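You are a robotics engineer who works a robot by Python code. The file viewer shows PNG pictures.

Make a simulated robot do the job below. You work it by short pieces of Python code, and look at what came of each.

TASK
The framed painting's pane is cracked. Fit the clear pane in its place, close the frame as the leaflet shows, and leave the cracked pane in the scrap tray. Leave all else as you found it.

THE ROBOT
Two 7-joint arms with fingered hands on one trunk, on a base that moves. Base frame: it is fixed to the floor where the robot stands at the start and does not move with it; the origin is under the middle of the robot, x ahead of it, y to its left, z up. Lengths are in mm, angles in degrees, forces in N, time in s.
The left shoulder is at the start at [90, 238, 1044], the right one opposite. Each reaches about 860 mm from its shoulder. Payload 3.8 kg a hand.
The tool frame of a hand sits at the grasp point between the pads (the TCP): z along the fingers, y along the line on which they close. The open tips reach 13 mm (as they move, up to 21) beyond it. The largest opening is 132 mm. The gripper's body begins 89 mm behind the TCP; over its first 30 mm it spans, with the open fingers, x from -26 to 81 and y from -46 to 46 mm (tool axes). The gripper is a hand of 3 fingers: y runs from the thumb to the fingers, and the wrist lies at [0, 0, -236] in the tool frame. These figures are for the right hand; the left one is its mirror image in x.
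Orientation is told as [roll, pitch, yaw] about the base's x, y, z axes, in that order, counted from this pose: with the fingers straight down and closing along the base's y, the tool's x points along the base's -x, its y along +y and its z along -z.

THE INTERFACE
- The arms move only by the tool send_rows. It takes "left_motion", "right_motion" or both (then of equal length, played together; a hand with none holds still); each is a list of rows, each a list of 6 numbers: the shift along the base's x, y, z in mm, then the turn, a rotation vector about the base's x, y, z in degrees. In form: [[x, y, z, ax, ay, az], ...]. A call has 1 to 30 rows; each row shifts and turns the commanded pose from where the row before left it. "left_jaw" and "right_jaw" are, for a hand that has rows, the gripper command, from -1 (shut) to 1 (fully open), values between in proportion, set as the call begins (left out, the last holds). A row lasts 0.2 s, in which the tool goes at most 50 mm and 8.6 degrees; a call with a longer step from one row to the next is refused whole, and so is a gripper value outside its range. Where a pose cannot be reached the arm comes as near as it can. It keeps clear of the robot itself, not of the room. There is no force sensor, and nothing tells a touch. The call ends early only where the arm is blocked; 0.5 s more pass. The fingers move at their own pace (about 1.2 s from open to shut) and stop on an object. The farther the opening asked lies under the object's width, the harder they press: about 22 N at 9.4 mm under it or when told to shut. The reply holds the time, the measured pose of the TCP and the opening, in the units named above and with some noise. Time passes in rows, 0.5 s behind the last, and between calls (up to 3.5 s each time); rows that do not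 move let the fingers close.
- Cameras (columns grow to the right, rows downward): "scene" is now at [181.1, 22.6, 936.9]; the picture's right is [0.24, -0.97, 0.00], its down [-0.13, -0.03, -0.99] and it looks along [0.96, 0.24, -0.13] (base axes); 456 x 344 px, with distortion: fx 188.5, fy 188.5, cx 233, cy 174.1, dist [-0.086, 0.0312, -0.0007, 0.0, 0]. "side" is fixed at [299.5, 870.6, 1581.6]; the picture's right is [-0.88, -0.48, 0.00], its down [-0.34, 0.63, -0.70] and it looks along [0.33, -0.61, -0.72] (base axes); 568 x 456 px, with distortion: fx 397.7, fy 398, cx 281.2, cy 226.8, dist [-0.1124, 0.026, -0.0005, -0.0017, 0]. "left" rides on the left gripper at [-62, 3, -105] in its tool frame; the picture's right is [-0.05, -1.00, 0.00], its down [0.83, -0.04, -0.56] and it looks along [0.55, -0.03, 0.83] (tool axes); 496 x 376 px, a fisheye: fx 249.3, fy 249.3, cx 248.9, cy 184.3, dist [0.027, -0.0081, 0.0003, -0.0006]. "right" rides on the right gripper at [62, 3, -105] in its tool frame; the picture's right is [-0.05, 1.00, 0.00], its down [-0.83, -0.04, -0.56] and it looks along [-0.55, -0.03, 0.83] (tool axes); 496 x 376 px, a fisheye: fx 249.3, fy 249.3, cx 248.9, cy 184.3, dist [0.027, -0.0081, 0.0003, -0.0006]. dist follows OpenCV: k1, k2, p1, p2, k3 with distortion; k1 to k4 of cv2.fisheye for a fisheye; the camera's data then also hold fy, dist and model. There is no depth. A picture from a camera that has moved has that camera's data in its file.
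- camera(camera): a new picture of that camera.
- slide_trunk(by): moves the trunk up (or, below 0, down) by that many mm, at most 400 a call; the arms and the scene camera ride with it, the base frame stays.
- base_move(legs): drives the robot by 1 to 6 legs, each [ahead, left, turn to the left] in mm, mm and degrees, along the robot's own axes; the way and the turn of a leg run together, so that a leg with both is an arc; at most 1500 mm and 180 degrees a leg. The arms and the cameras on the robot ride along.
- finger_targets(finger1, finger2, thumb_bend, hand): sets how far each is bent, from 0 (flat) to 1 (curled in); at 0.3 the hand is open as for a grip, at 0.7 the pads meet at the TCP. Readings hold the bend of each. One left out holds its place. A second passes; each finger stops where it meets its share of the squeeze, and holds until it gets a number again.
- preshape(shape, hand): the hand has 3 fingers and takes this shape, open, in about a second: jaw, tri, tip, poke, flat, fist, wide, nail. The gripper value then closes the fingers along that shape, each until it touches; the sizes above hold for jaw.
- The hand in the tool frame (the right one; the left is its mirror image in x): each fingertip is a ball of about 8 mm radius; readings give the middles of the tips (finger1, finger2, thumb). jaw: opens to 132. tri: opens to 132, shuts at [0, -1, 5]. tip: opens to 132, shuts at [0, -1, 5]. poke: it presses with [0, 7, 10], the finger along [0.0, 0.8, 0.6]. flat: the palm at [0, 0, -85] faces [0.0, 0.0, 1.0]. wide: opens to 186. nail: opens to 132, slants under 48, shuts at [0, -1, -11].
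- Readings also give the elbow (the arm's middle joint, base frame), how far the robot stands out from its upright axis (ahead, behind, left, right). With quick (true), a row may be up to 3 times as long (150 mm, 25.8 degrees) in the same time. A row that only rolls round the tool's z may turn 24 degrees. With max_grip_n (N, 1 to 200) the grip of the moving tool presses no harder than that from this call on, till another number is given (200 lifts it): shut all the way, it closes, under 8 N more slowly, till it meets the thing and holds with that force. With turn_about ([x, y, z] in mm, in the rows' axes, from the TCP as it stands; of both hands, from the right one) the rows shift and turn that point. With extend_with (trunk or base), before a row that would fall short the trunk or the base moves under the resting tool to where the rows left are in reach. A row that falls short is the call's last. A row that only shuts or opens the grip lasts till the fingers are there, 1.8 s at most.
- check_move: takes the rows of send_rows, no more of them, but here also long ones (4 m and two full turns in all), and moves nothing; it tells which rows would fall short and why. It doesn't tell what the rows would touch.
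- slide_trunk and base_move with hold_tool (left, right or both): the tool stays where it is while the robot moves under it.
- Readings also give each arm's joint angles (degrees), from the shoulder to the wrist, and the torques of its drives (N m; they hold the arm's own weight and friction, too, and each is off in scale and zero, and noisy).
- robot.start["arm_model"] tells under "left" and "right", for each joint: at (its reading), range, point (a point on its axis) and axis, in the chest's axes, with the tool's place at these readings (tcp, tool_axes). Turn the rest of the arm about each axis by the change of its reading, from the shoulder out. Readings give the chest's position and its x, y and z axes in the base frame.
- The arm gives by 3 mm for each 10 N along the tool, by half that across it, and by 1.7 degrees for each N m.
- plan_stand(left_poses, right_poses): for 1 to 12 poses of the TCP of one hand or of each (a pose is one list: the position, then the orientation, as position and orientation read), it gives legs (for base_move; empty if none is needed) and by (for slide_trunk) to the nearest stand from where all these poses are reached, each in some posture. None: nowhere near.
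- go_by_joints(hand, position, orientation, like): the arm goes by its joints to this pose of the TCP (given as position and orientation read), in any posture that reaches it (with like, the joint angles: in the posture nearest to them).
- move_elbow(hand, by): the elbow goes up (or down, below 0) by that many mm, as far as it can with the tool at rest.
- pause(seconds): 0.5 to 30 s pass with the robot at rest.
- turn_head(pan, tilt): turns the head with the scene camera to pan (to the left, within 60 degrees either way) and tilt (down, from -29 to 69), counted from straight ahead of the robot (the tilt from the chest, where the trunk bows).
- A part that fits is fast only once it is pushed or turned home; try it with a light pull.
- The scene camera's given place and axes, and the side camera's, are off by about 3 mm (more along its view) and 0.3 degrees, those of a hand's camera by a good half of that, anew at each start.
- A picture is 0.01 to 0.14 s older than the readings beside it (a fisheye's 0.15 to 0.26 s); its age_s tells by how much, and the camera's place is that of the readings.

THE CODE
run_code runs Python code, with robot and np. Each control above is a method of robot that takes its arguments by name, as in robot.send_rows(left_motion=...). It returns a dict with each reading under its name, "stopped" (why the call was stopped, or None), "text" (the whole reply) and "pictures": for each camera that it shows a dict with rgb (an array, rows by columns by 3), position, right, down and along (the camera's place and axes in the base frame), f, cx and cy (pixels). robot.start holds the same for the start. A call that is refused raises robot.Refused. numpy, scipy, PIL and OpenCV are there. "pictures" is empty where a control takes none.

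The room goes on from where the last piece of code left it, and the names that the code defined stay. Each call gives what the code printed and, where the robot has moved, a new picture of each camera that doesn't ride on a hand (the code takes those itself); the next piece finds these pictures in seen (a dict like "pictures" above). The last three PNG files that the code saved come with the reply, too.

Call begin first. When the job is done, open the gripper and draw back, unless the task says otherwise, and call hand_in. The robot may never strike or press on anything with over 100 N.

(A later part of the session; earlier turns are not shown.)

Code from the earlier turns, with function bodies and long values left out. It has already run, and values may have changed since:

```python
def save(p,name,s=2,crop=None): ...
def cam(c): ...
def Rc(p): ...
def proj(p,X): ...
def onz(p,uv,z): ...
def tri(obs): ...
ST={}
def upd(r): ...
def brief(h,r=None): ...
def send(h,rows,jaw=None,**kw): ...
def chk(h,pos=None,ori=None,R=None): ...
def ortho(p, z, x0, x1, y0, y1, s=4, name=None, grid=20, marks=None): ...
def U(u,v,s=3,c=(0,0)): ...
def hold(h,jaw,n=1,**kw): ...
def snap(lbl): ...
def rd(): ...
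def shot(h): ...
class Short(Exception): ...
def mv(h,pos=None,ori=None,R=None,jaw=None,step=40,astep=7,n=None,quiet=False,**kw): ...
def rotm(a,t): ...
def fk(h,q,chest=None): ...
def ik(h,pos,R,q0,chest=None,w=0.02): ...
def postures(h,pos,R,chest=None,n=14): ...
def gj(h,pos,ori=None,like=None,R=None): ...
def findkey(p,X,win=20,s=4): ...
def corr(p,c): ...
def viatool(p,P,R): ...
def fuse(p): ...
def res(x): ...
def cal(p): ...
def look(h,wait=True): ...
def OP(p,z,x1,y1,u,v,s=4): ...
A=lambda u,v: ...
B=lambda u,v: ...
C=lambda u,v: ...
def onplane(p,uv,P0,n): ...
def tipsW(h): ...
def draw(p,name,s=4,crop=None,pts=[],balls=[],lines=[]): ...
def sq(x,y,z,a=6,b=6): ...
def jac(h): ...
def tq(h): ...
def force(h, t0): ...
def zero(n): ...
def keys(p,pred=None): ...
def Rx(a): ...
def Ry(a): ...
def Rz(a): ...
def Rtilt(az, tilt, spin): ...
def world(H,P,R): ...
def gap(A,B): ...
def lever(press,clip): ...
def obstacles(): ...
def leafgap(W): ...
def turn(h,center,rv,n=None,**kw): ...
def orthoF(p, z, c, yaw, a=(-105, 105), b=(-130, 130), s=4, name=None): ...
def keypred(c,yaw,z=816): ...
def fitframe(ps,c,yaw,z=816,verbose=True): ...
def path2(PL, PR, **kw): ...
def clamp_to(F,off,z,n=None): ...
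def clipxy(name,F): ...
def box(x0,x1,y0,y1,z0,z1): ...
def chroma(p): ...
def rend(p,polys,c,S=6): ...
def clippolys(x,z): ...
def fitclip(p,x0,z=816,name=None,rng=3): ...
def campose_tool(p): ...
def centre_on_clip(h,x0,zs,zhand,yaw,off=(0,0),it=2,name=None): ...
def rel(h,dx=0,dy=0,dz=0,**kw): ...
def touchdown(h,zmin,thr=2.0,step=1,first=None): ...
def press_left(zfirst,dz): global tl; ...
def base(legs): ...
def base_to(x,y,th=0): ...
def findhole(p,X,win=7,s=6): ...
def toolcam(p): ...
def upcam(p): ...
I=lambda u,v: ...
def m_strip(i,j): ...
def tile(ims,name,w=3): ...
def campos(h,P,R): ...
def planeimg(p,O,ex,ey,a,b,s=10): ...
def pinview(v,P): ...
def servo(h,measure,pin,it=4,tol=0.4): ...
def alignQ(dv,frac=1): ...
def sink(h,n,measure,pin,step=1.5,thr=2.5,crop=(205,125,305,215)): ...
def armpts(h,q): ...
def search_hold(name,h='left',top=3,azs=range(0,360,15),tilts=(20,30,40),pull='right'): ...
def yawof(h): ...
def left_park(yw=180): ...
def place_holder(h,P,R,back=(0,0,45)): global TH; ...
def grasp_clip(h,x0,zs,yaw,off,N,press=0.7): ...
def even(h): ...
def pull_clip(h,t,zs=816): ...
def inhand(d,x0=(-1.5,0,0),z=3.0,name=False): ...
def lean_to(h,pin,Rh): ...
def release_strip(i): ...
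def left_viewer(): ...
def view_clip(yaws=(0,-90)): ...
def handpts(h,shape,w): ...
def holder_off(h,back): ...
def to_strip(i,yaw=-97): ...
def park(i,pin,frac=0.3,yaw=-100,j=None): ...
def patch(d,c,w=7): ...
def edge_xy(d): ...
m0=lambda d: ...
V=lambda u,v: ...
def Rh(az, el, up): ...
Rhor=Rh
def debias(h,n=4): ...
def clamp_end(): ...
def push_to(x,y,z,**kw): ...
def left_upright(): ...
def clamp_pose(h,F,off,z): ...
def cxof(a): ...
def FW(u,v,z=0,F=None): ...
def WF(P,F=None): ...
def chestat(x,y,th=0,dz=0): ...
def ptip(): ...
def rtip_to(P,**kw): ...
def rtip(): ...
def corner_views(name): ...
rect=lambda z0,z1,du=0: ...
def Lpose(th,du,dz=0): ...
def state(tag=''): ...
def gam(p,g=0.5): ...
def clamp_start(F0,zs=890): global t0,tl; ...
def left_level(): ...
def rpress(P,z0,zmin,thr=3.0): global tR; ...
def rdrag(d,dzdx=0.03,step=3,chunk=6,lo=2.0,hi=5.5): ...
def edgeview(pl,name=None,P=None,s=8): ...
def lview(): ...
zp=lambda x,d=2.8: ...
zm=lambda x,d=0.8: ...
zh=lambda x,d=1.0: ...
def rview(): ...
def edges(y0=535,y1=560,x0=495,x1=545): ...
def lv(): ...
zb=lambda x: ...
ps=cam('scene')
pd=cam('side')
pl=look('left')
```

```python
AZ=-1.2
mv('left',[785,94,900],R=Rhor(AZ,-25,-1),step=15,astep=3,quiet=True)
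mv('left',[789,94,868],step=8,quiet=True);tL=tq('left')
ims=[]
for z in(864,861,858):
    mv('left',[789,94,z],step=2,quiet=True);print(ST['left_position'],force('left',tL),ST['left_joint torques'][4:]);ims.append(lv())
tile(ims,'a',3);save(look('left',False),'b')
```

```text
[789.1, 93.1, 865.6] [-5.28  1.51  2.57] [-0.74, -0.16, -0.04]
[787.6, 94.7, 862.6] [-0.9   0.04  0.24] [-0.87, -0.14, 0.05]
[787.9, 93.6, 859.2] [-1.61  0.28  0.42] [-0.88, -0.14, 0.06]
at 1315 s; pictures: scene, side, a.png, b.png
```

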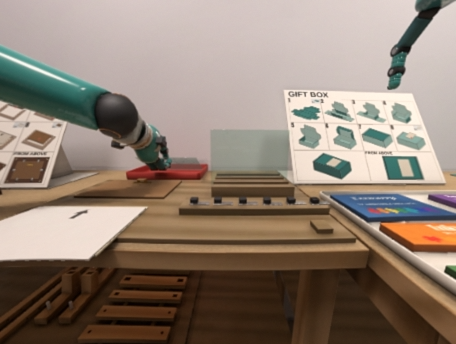

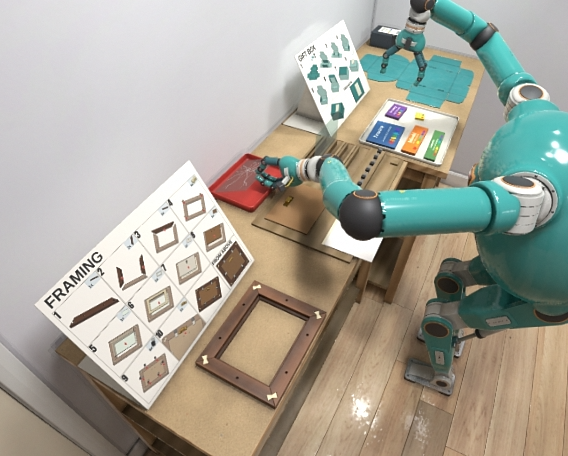

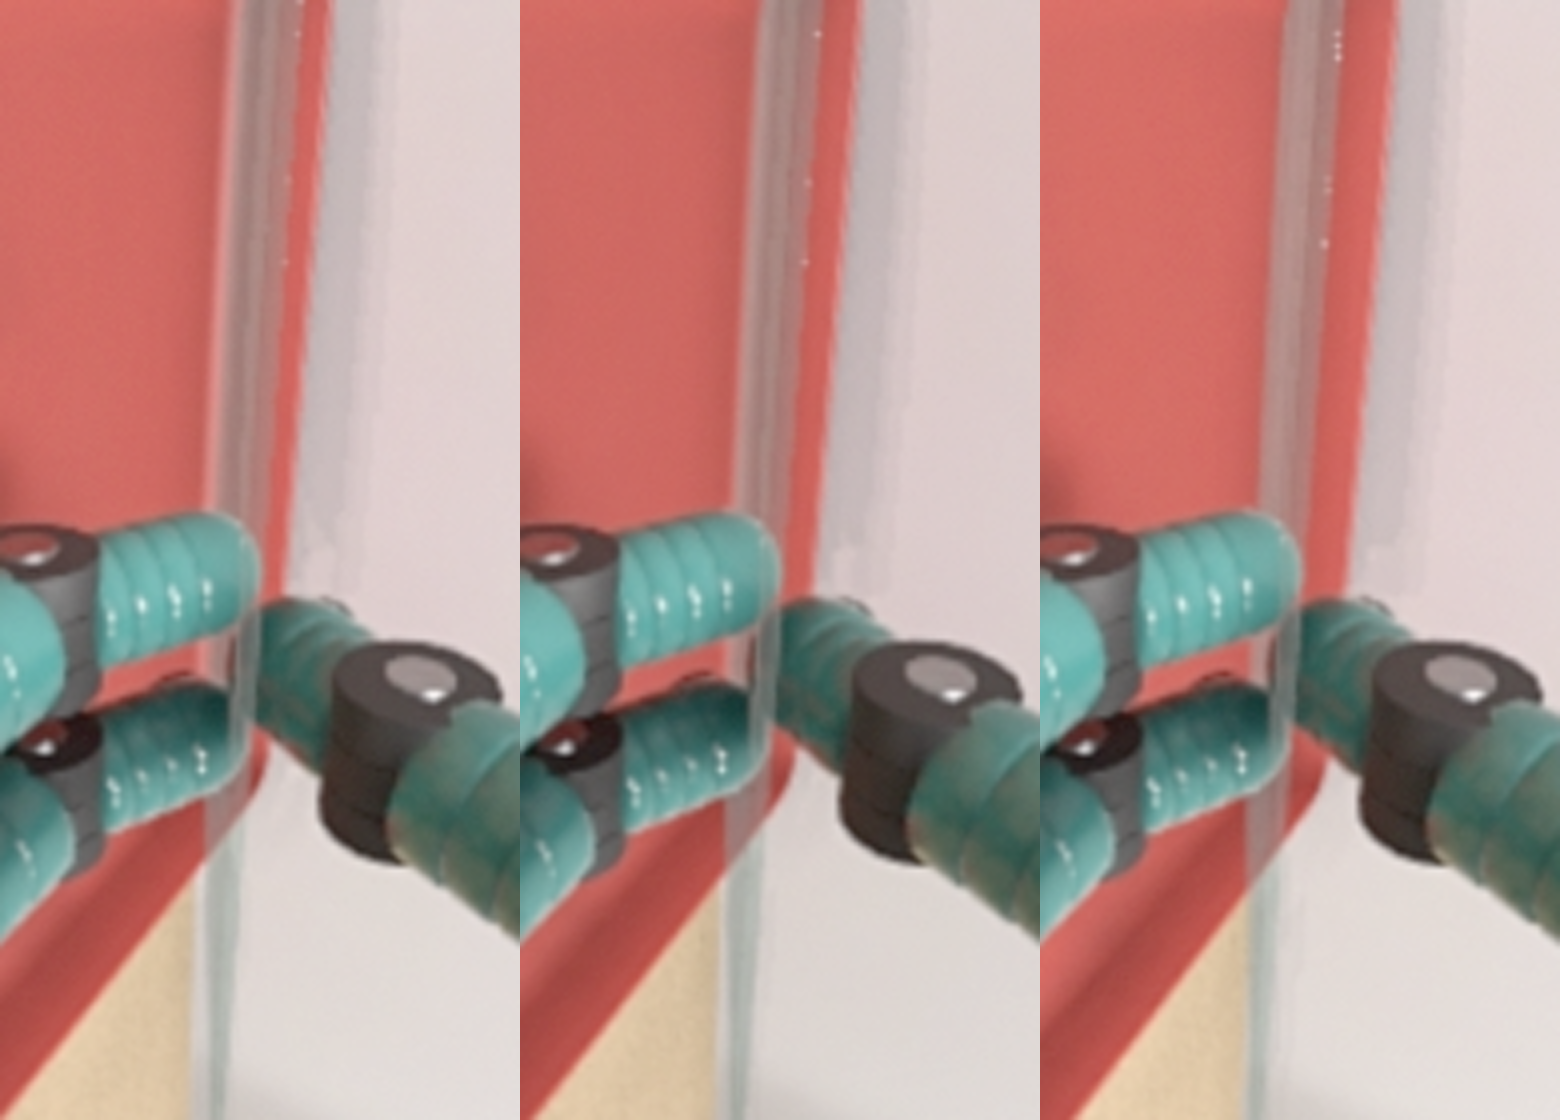

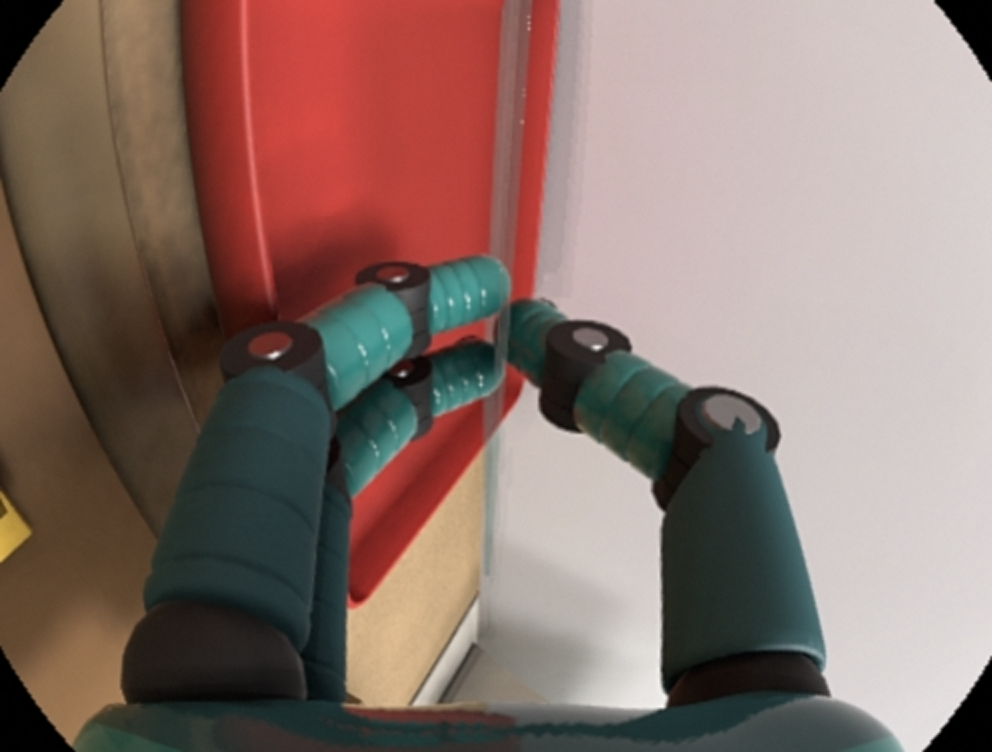

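```python
hold('left',-1,1,max_grip_n=6)
def pinch_to(P,el,off=(0,0,4.5),az=None,**kw):
    R=Rhor(AZ if az is None else az,el,-1);kw.setdefault('quiet',True);mv('left',np.array(P,float)-R@np.array(off,float),R=R,**kw)
for sl,el in((24,-32),(21,-39),(18.5,-46),(16.3,-52)):
    pinch_to([898.5-119*np.cos(np.radians(sl)),94,804+119*np.sin(np.radians(sl))],el,n=2)
pl=look('left');save(pl,'a');print(tipsW('left'),ST['left_fingertips'],ST['left_bend'],ST['left_joint angles'])
save(cam('scene'),'b',6,(100,110,260,220))
```

```text
[[778.27 104.35 835.34]
 [778.9   80.13 834.24]
 [789.38  92.23 845.5 ]] [[-11.6, 7.7, 4.7], [12.6, 7.5, 6.3], [0.3, -7.5, 3.7]] [0.7, 0.7, 0.7] [120.8, 62.9, -96.5, 89.5, 65.8, -52.3, -114.0]
at 1319 s; pictures: scene, side, a.png, b.png
```

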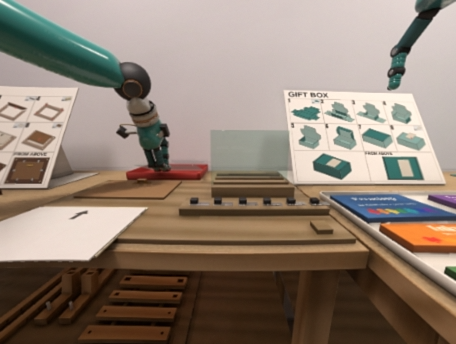

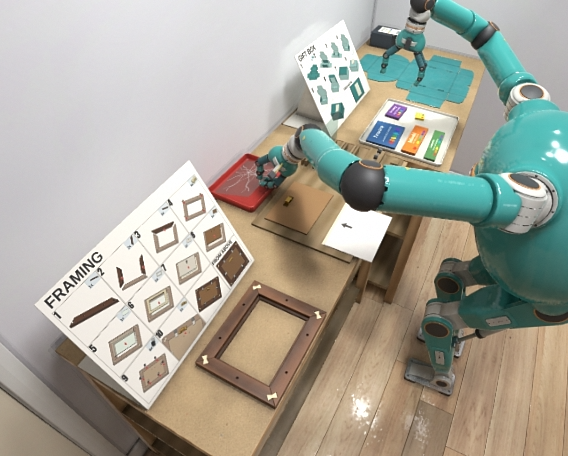

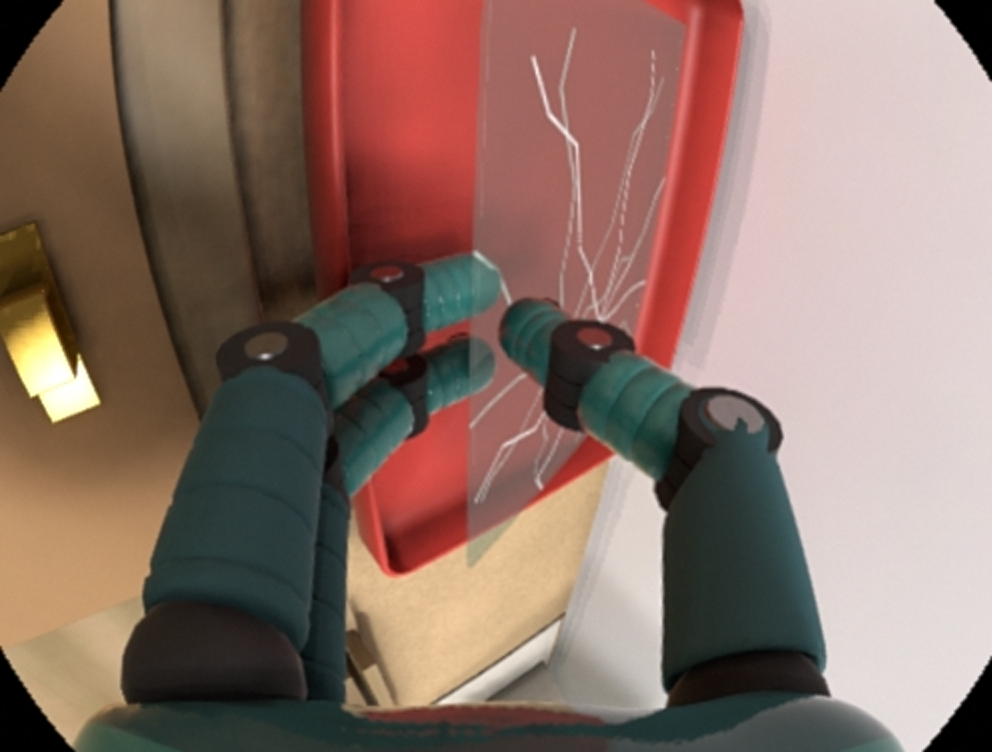

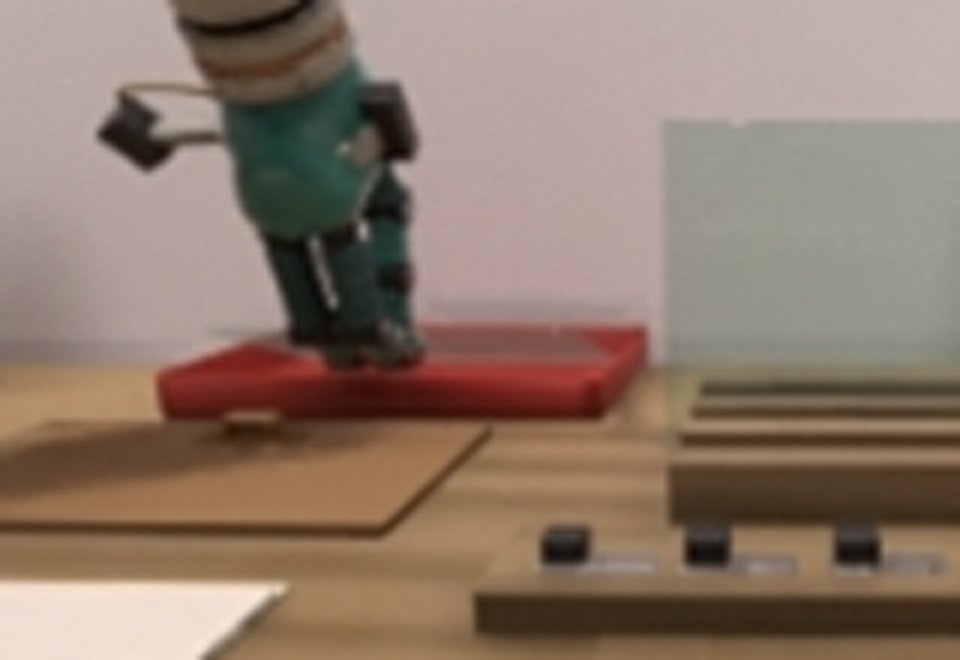

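```python
upd(robot.finger_targets(hand='left',thumb_bend=0.45));rd();print(ST['left_fingertips'],tipsW('left'))
FB=(0,7.6,5.0);ims=[]
def lv2(): return draw(look('left',False),None,2,(120,0,400,330))
ims.append(lv2())
for P,el in(([778,93,830],-56),([776,93,828],-66),([774,93,826.5],-76)):
    pinch_to(P,el,off=FB,astep=4);rd();ims.append(lv2());print(tipsW('left')[:2].mean(0))
tile(ims,'a',4)
```

```text
[[-11.9, 8.6, 5.7], [12.6, 7.5, 6.3], [-0.1, -29.0, 5.8]] [[777.94 104.61 833.26]
 [778.71  80.09 833.59]
 [807.44  92.36 856.34]]
[776.99  92.26 830.32]
[775.3   91.34 828.74]
[773.32  92.86 827.14]
at 1325 s; pictures: scene, side
```

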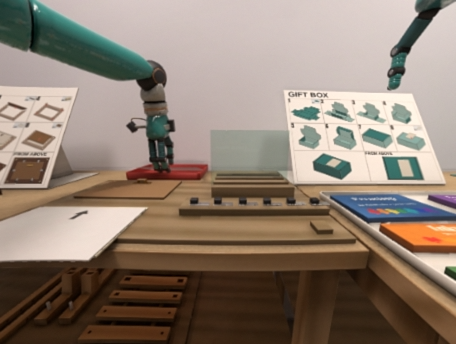

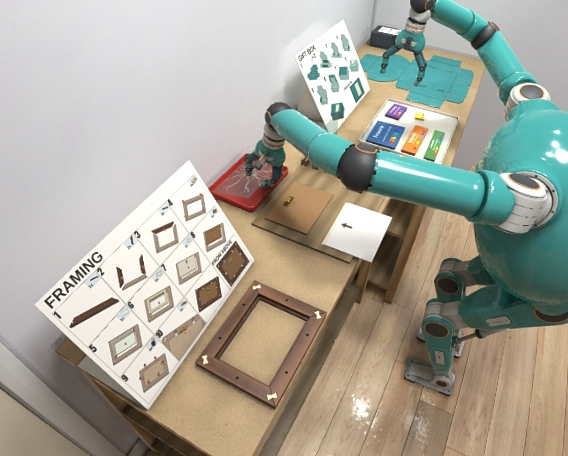

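```python
tile(ims,'b',2);save(look('left'),'c')
```

```text
at 1326 s; pictures: scene, side, b.png, c.png
```

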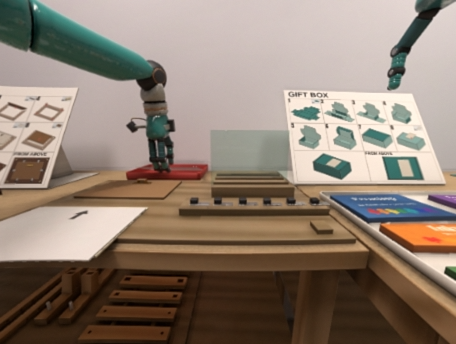

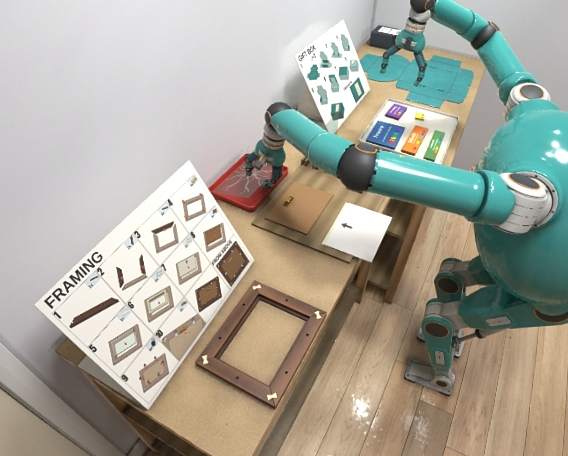

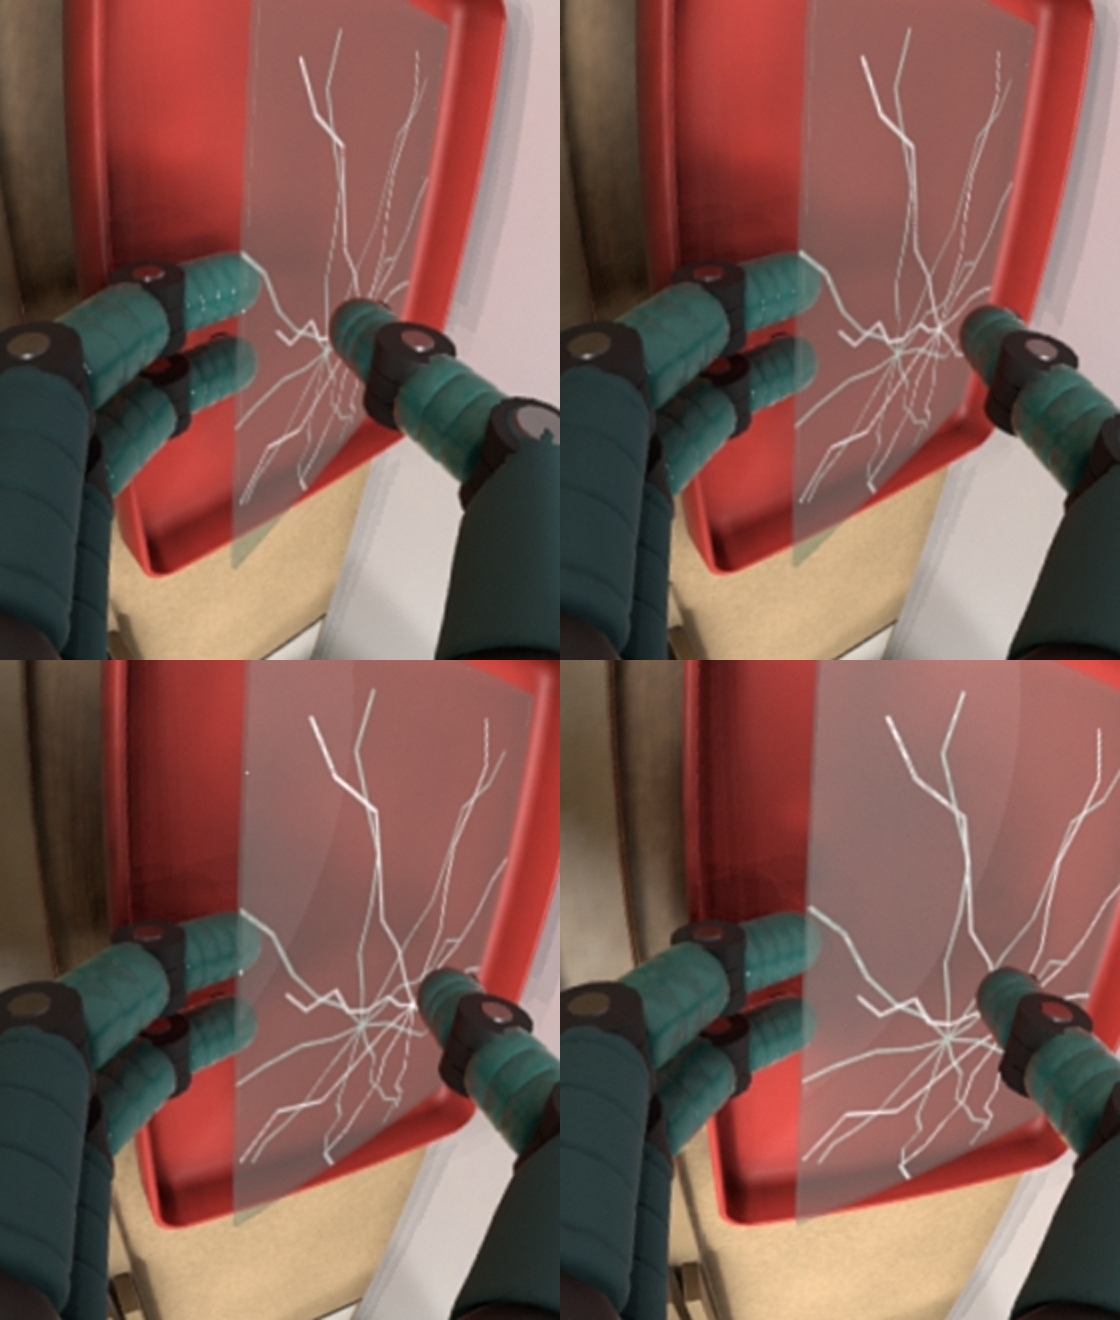

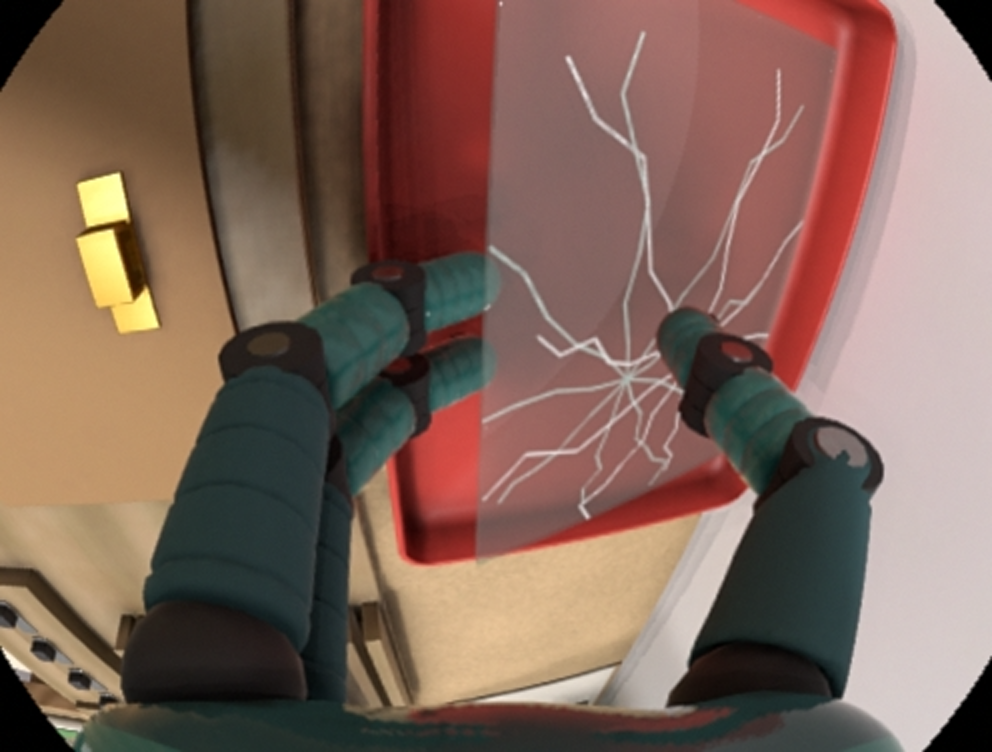

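```python
ims=[]
for P,el in(([772.5,93,823],-81),([771,93,821.5],-86),([768,93,823.5],-86),([764,93,827],-86)):
    pinch_to(P,el,off=FB,astep=3,step=2);rd();ims.append(lv2());print(tipsW('left')[:2].mean(0))
tile(ims,'b',2)
```

```text
[772.49  91.17 822.6 ]
[771.83  91.55 822.08]
[768.82  91.84 824.87]
[763.82  90.95 827.77]
at 1331 s; pictures: scene, side, b.png
```

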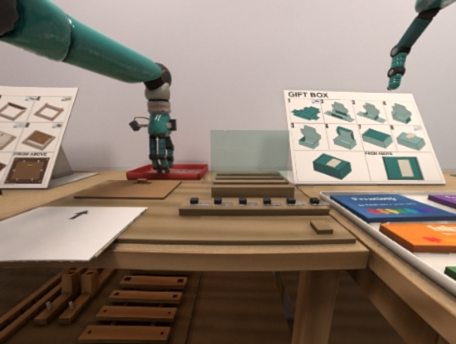

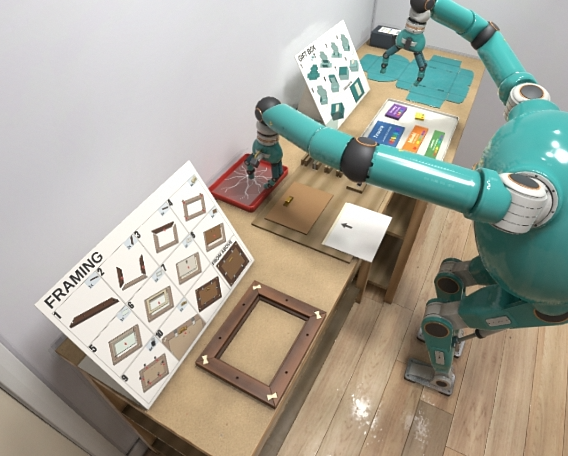

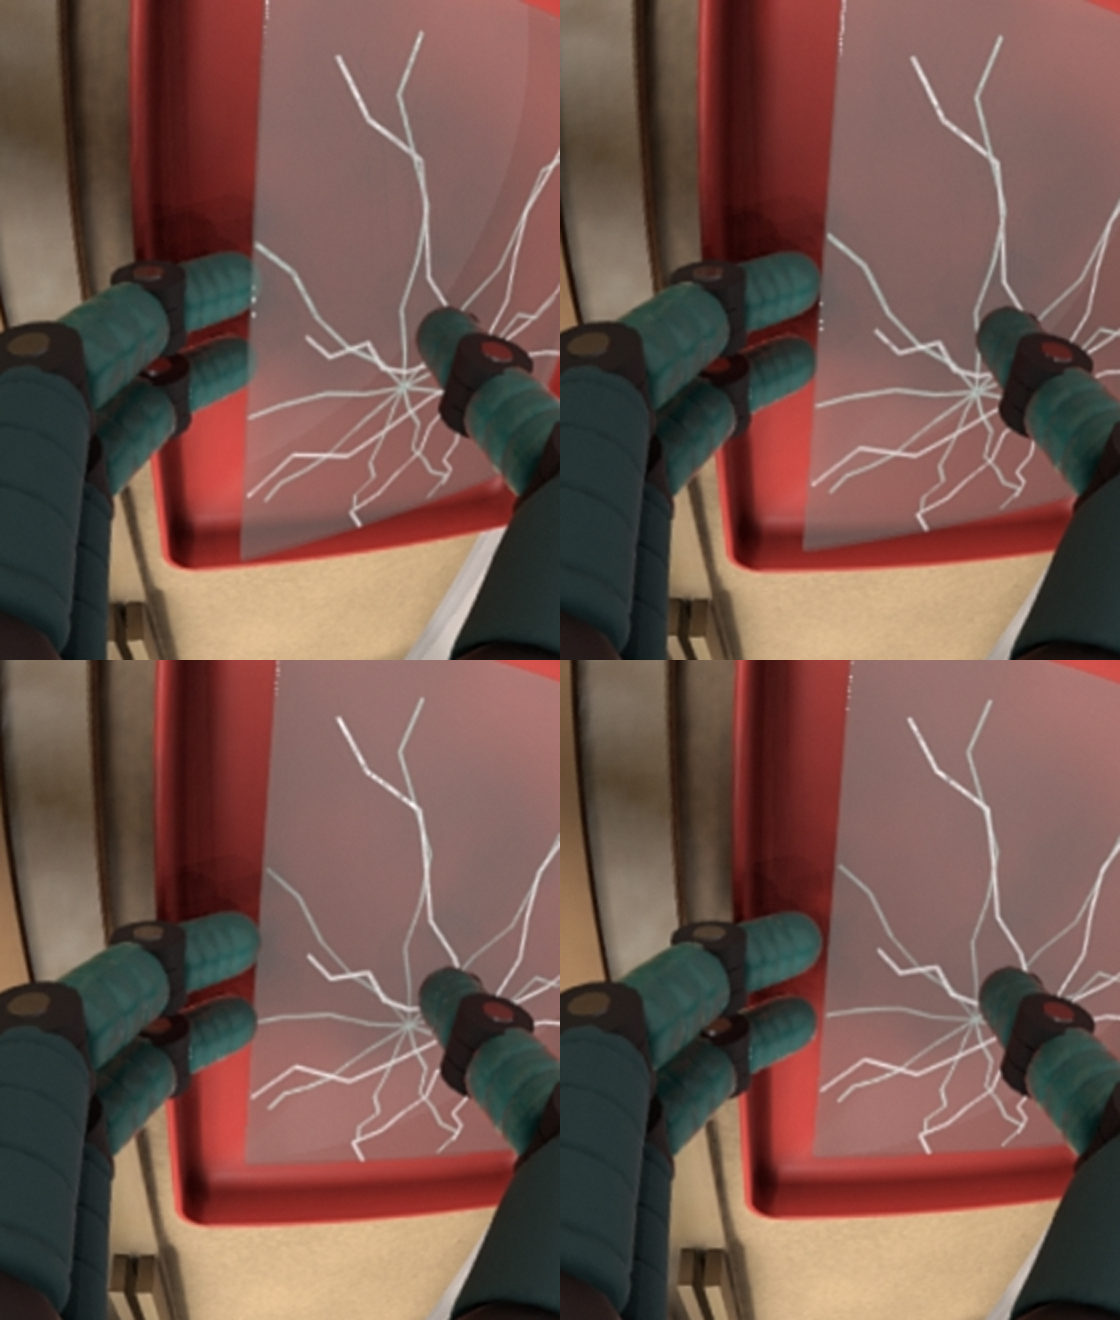

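```python
rel('left',dz=25,step=8);mv('left',[750,90,930],R=Rhor(0,-80,-1),jaw=0.3,max_grip_n=20,quiet=True)
pl=look('left');ortho(pl,805,730,940,-40,220,3,'a',20)
mv('left',[620,40,1010],R=Rhor(0,-90,-1),quiet=True)
base_to(66,-100,-10)
mv('left',[640,-143,1000],R=Rhor(0,-90,-1),jaw=-0.3);print(ST['left_joint angles'])
pa=look('left');save(pa,'b')
mv('left',[700,-143,1000],R=Rhor(0,-90,-1));print(ST['left_joint angles'])
pb=look('left');save(pb,'c')
```

```text
[70.4, -100.7, -9.6] None []
left pos [640.5, -143.9, 1001.1] ori [0.3, -0.4, 89.9] w 48.4 err [ 0.5 -0.9  1.1] stop None
[140.2, 45.3, -87.3, 71.2, 113.7, -96.3, -114.1]
left pos [700.9, -143.8, 1001.1] ori [0.4, -0.2, 90.1] w 46.8 err [ 0.9 -0.8  1.1] stop None
[138.2, 36.9, -87.0, 48.7, 110.2, -100.1, -127.7]
at 1339 s; pictures: scene, side, a.png, b.png, c.png
```

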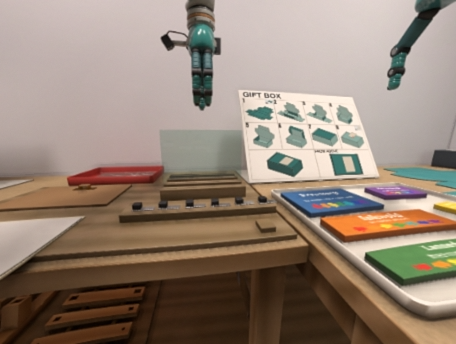

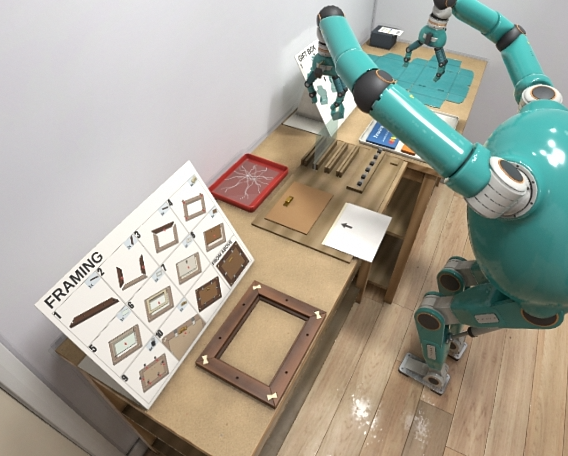

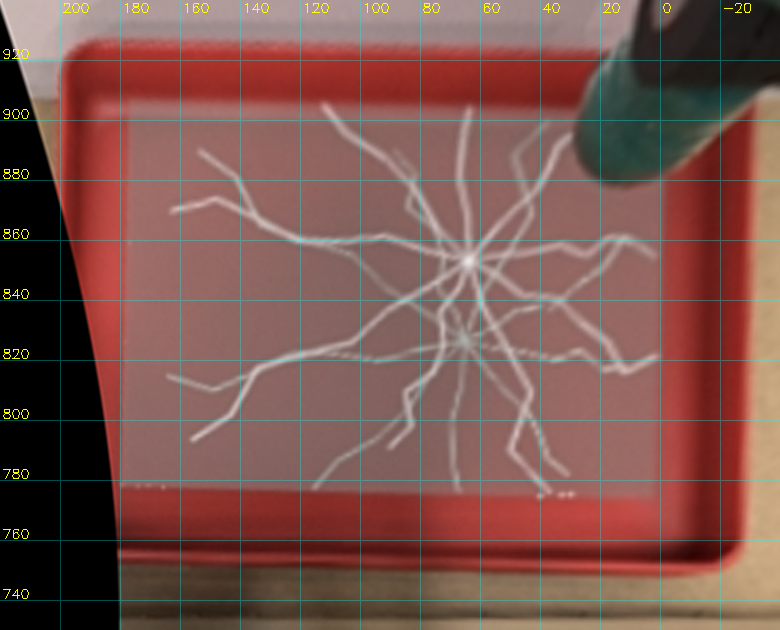

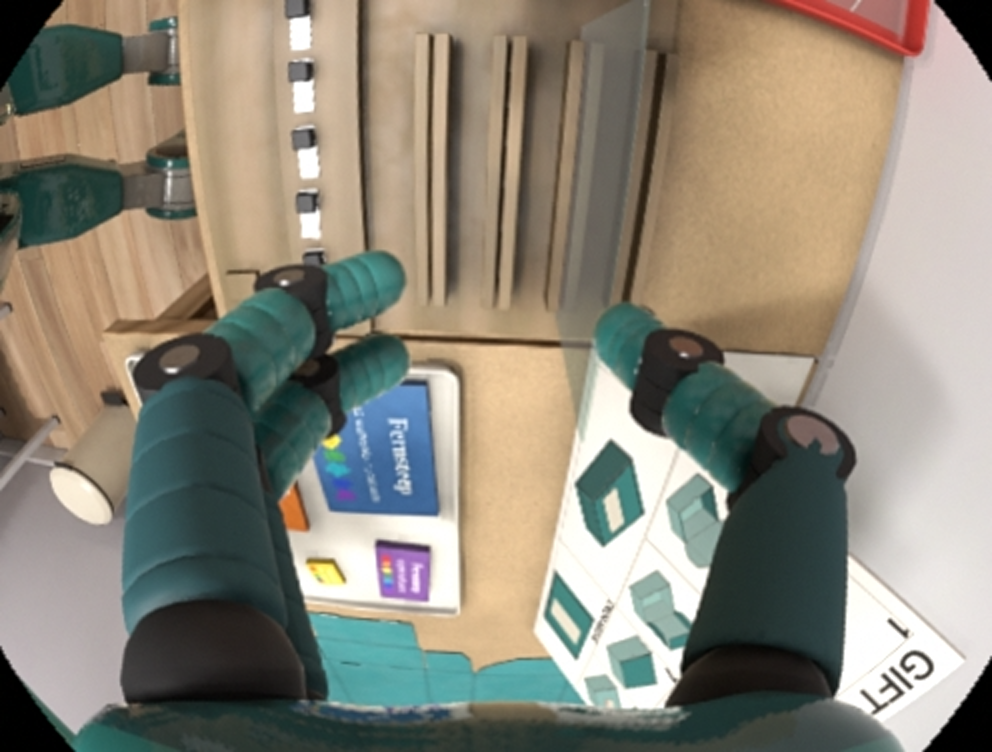

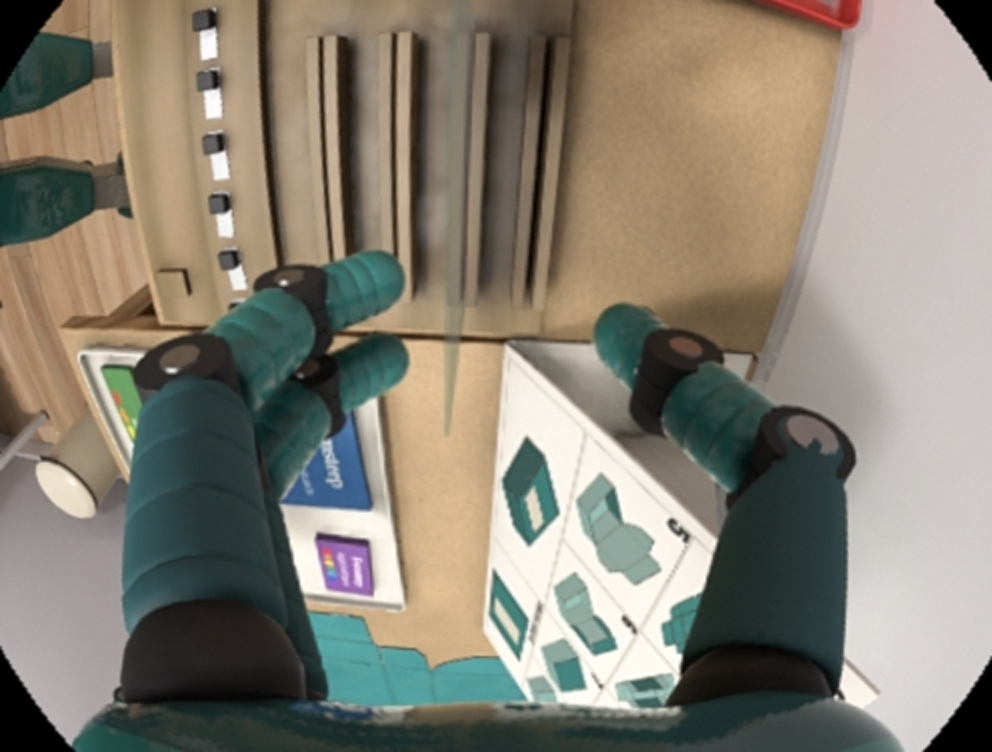

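```python
print(tri([(pa,U(583,443,2)),(pb,U(447,436,2))]) if True else '')
for p,n in((pa,'a'),(pb,'b')):
    L=[[[681,-53,939],[681,-233,939],[681,-233,809],[681,-53,809],[681,-53,939]]]
    u=int(proj(p,np.array([[681,-143,900.]]))[0,0])
    draw(p,n,5,(u-50,0,u+50,240),lines=L)
```

```text
(array([ 683.  , -233.04,  937.13]), [0.5, 0.5])
at 1339 s; pictures: a.png, b.png
```

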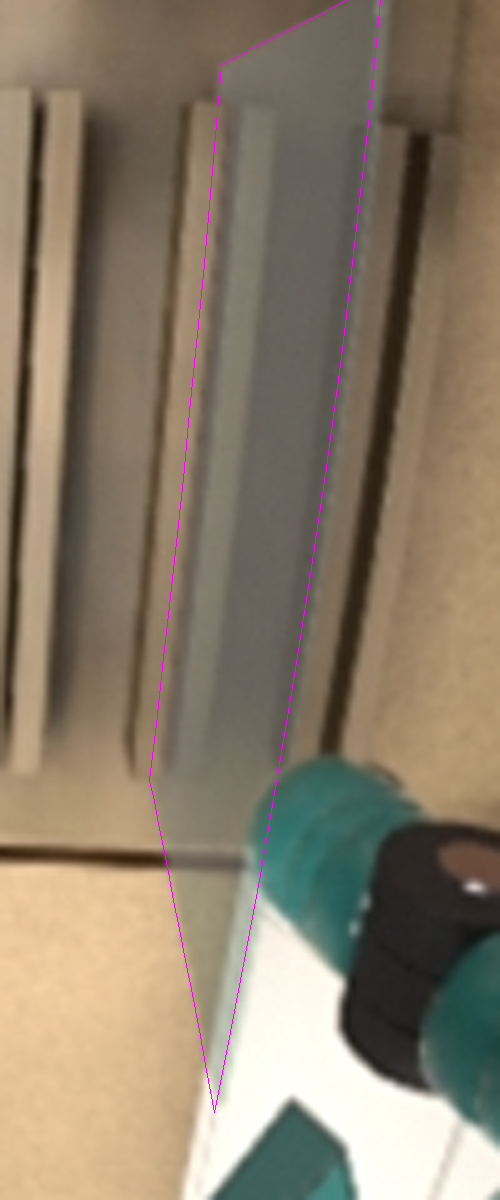

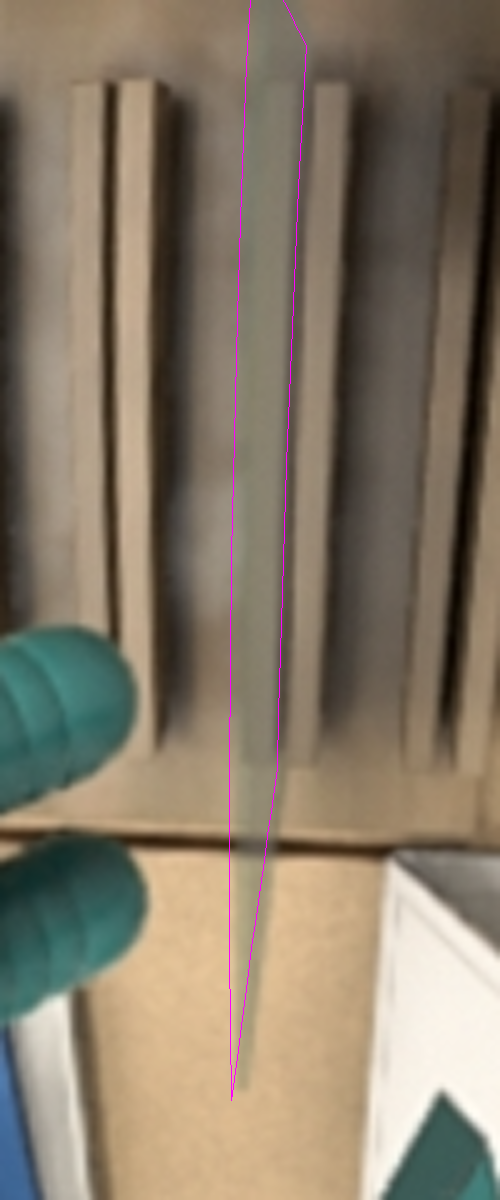

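```python
mv('left',[682.2,-143,975],R=Rhor(0,-90,-1),jaw=-0.55,quiet=True);debias('left');mv('left',[682.2,-143,965],quiet=True)
mv('left',[682.2,-143,931.5],step=8);hold('left',-0.8,1)
def lv3(): return draw(look('left'),None,4,(190,0,320,300))
i0=lv3();tile([i0],'a',1);print(tipsW('left'))
```

```text
left bias [ 1.27 -0.27 -0.32]
left pos [681.0, -143.4, 930.1] ori [0.2, -0.2, 90.2] w 28.3 err [-1.2 -0.4 -1.4] stop None
[[ 666.05 -130.94  925.97]
 [ 666.23 -154.63  924.69]
 [ 697.39 -142.93  926.37]]
at 1346 s; pictures: scene, side, a.png
```

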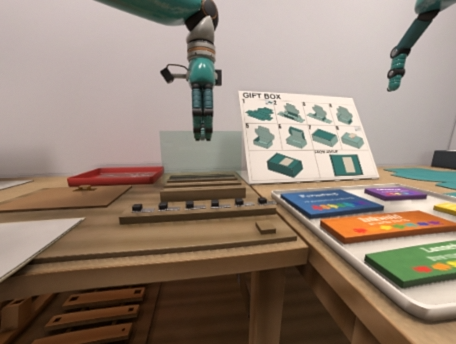

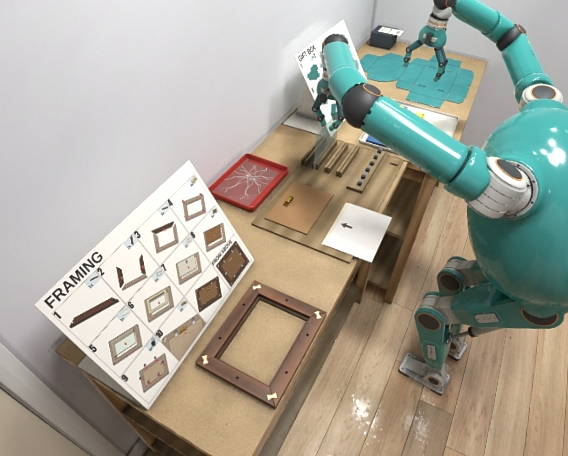

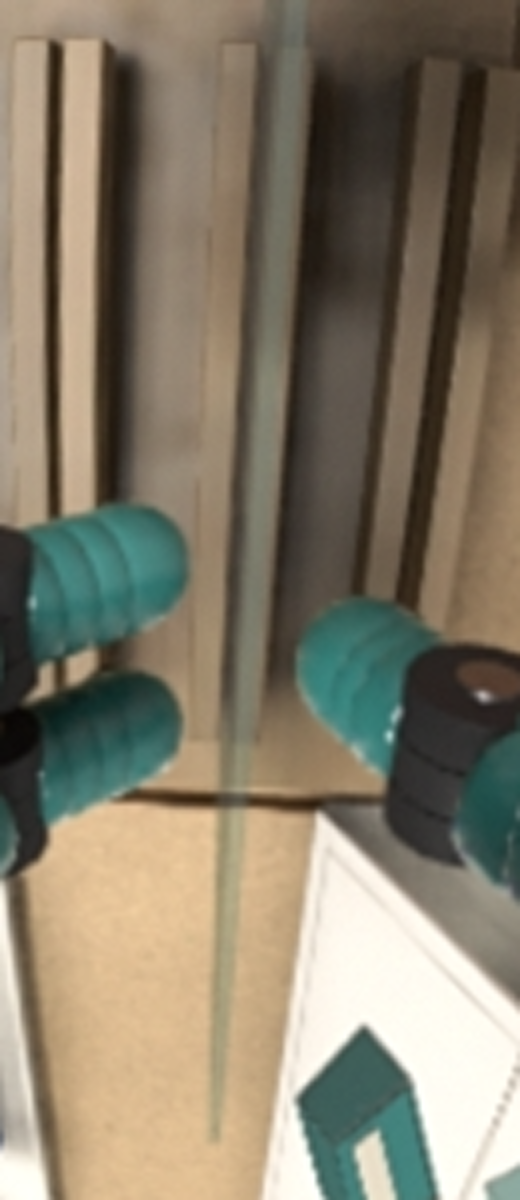

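```python
rel('left',dx=0.5)
hold('left',-1,2,max_grip_n=20);i0=lv3();print(ST['left_fingertips']);tL=tq('left')
rel('left',dz=6,step=2);print(force('left',tL));rel('left',dz=24,step=4);print(force('left',tL));rel('left',dz=25,step=10)
i1=lv3();tile([i0,i1],'a',2)
save(cam('scene'),'b',5,(130,80,290,220))
```

```text
[[-11.9, 6.1, 4.0], [11.8, 6.1, 4.6], [0.2, -6.9, 3.7]]
[-0.04  0.31  0.54]
[-0.09 -0.12 -1.09]
at 1353 s; pictures: scene, side, a.png, b.png
```

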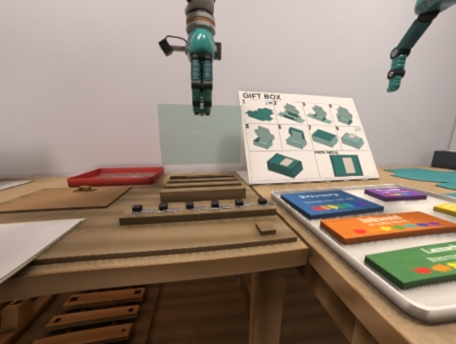

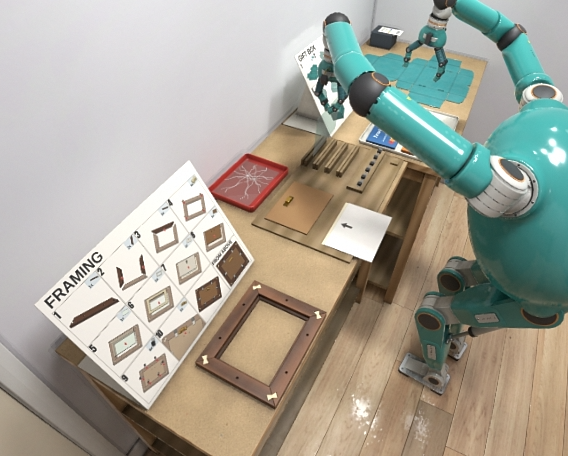

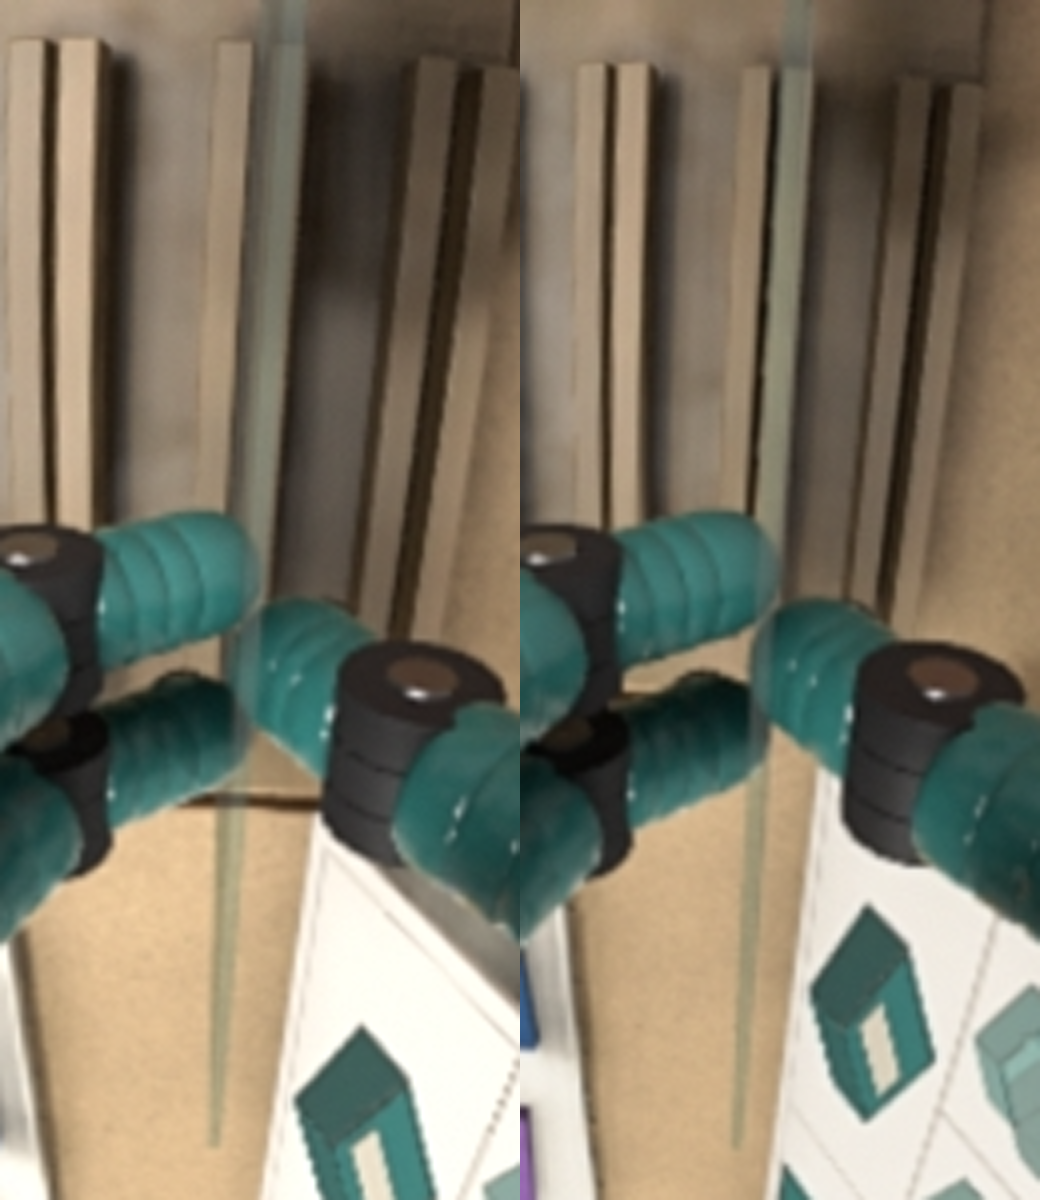

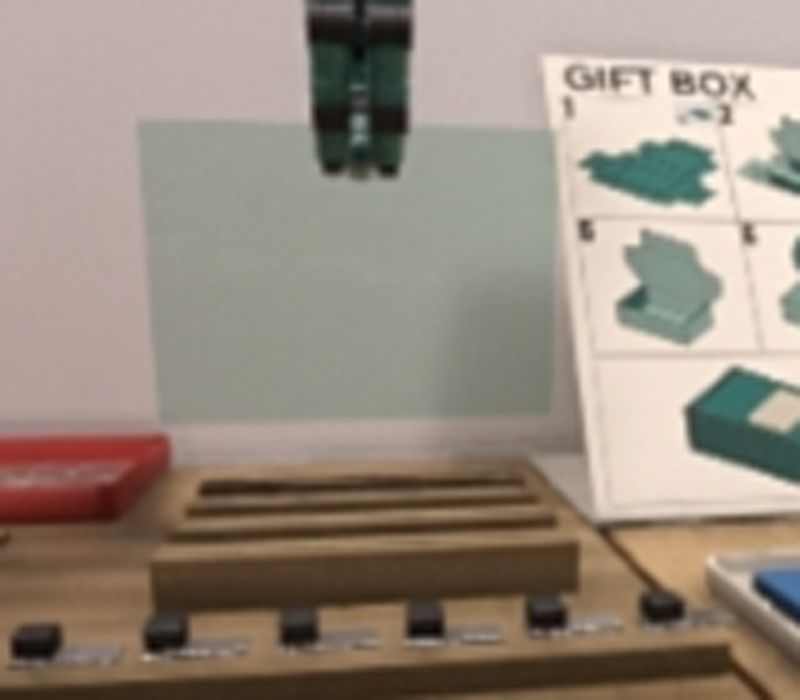

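```python
mv('left',[610,-20,990],quiet=True,step=25)
mv('left',[610,20,960],R=Rhor(-10,-40,-1),quiet=True,step=25,astep=5)
base_to(-180,-95,0)
base_to(-180,482,0)
print(ST['left_position'],ST['left_orientation'])
mv('left',[365,650,945],R=Rhor(0,-40,-1),quiet=True,step=25,astep=5)
upd(robot.move_elbow(hand='left',by=-350));print(ST['left_joint angles'],ST['left_elbow'])
mv('left',[365,610,900],R=Rhor(0,-20,-1),quiet=True,step=20,astep=4)
mv('left',[385,521.5,860],R=Rhor(0,-10,-1),step=20,astep=4);print(ST['left_joint angles'],ST['left_elbow'])
mv('right',[400,230,1010],R=Rtilt(180,10,90),quiet=True)
for sp in(30,-30,-90,-150,-180): mv('right',R=Rtilt(180,10,sp),quiet=True,astep=20)
mv('right',[500,480,960],R=Rtilt(180,30,180),jaw=0.7);print(ST['right_joint angles'])
pr=look('right');save(pr,'a');save(look('left',False),'b')
```

```text
[-178.3, -113.7, -0.1] None []
[-183.2, 485.8, -0.1] None []
[331.0, 697.0, 959.5] [-49.9, 0.1, 89.9]
[76.9, 47.6, -21.5, 135.2, 33.4, -114.5, -121.0] [161.2, 884.7, 911.6]
left pos [385.4, 519.9, 860.5] ori [-80.1, -0.1, 89.6] w 0.0 err [ 0.4 -1.6  0.5] stop None
[71.4, 33.2, -60.1, 123.1, -27.4, -95.0, -105.9] [141.9, 813.6, 833.5]
right pos [499.5, 479.3, 958.9] ori [0.1, 29.6, 179.9] w 108.5 err [-0.5 -0.7 -1.1] stop None
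[125.8, 37.5, -72.8, 73.2, 71.9, -84.5, 153.7]
at 1381 s; pictures: scene, side, a.png, b.png
```

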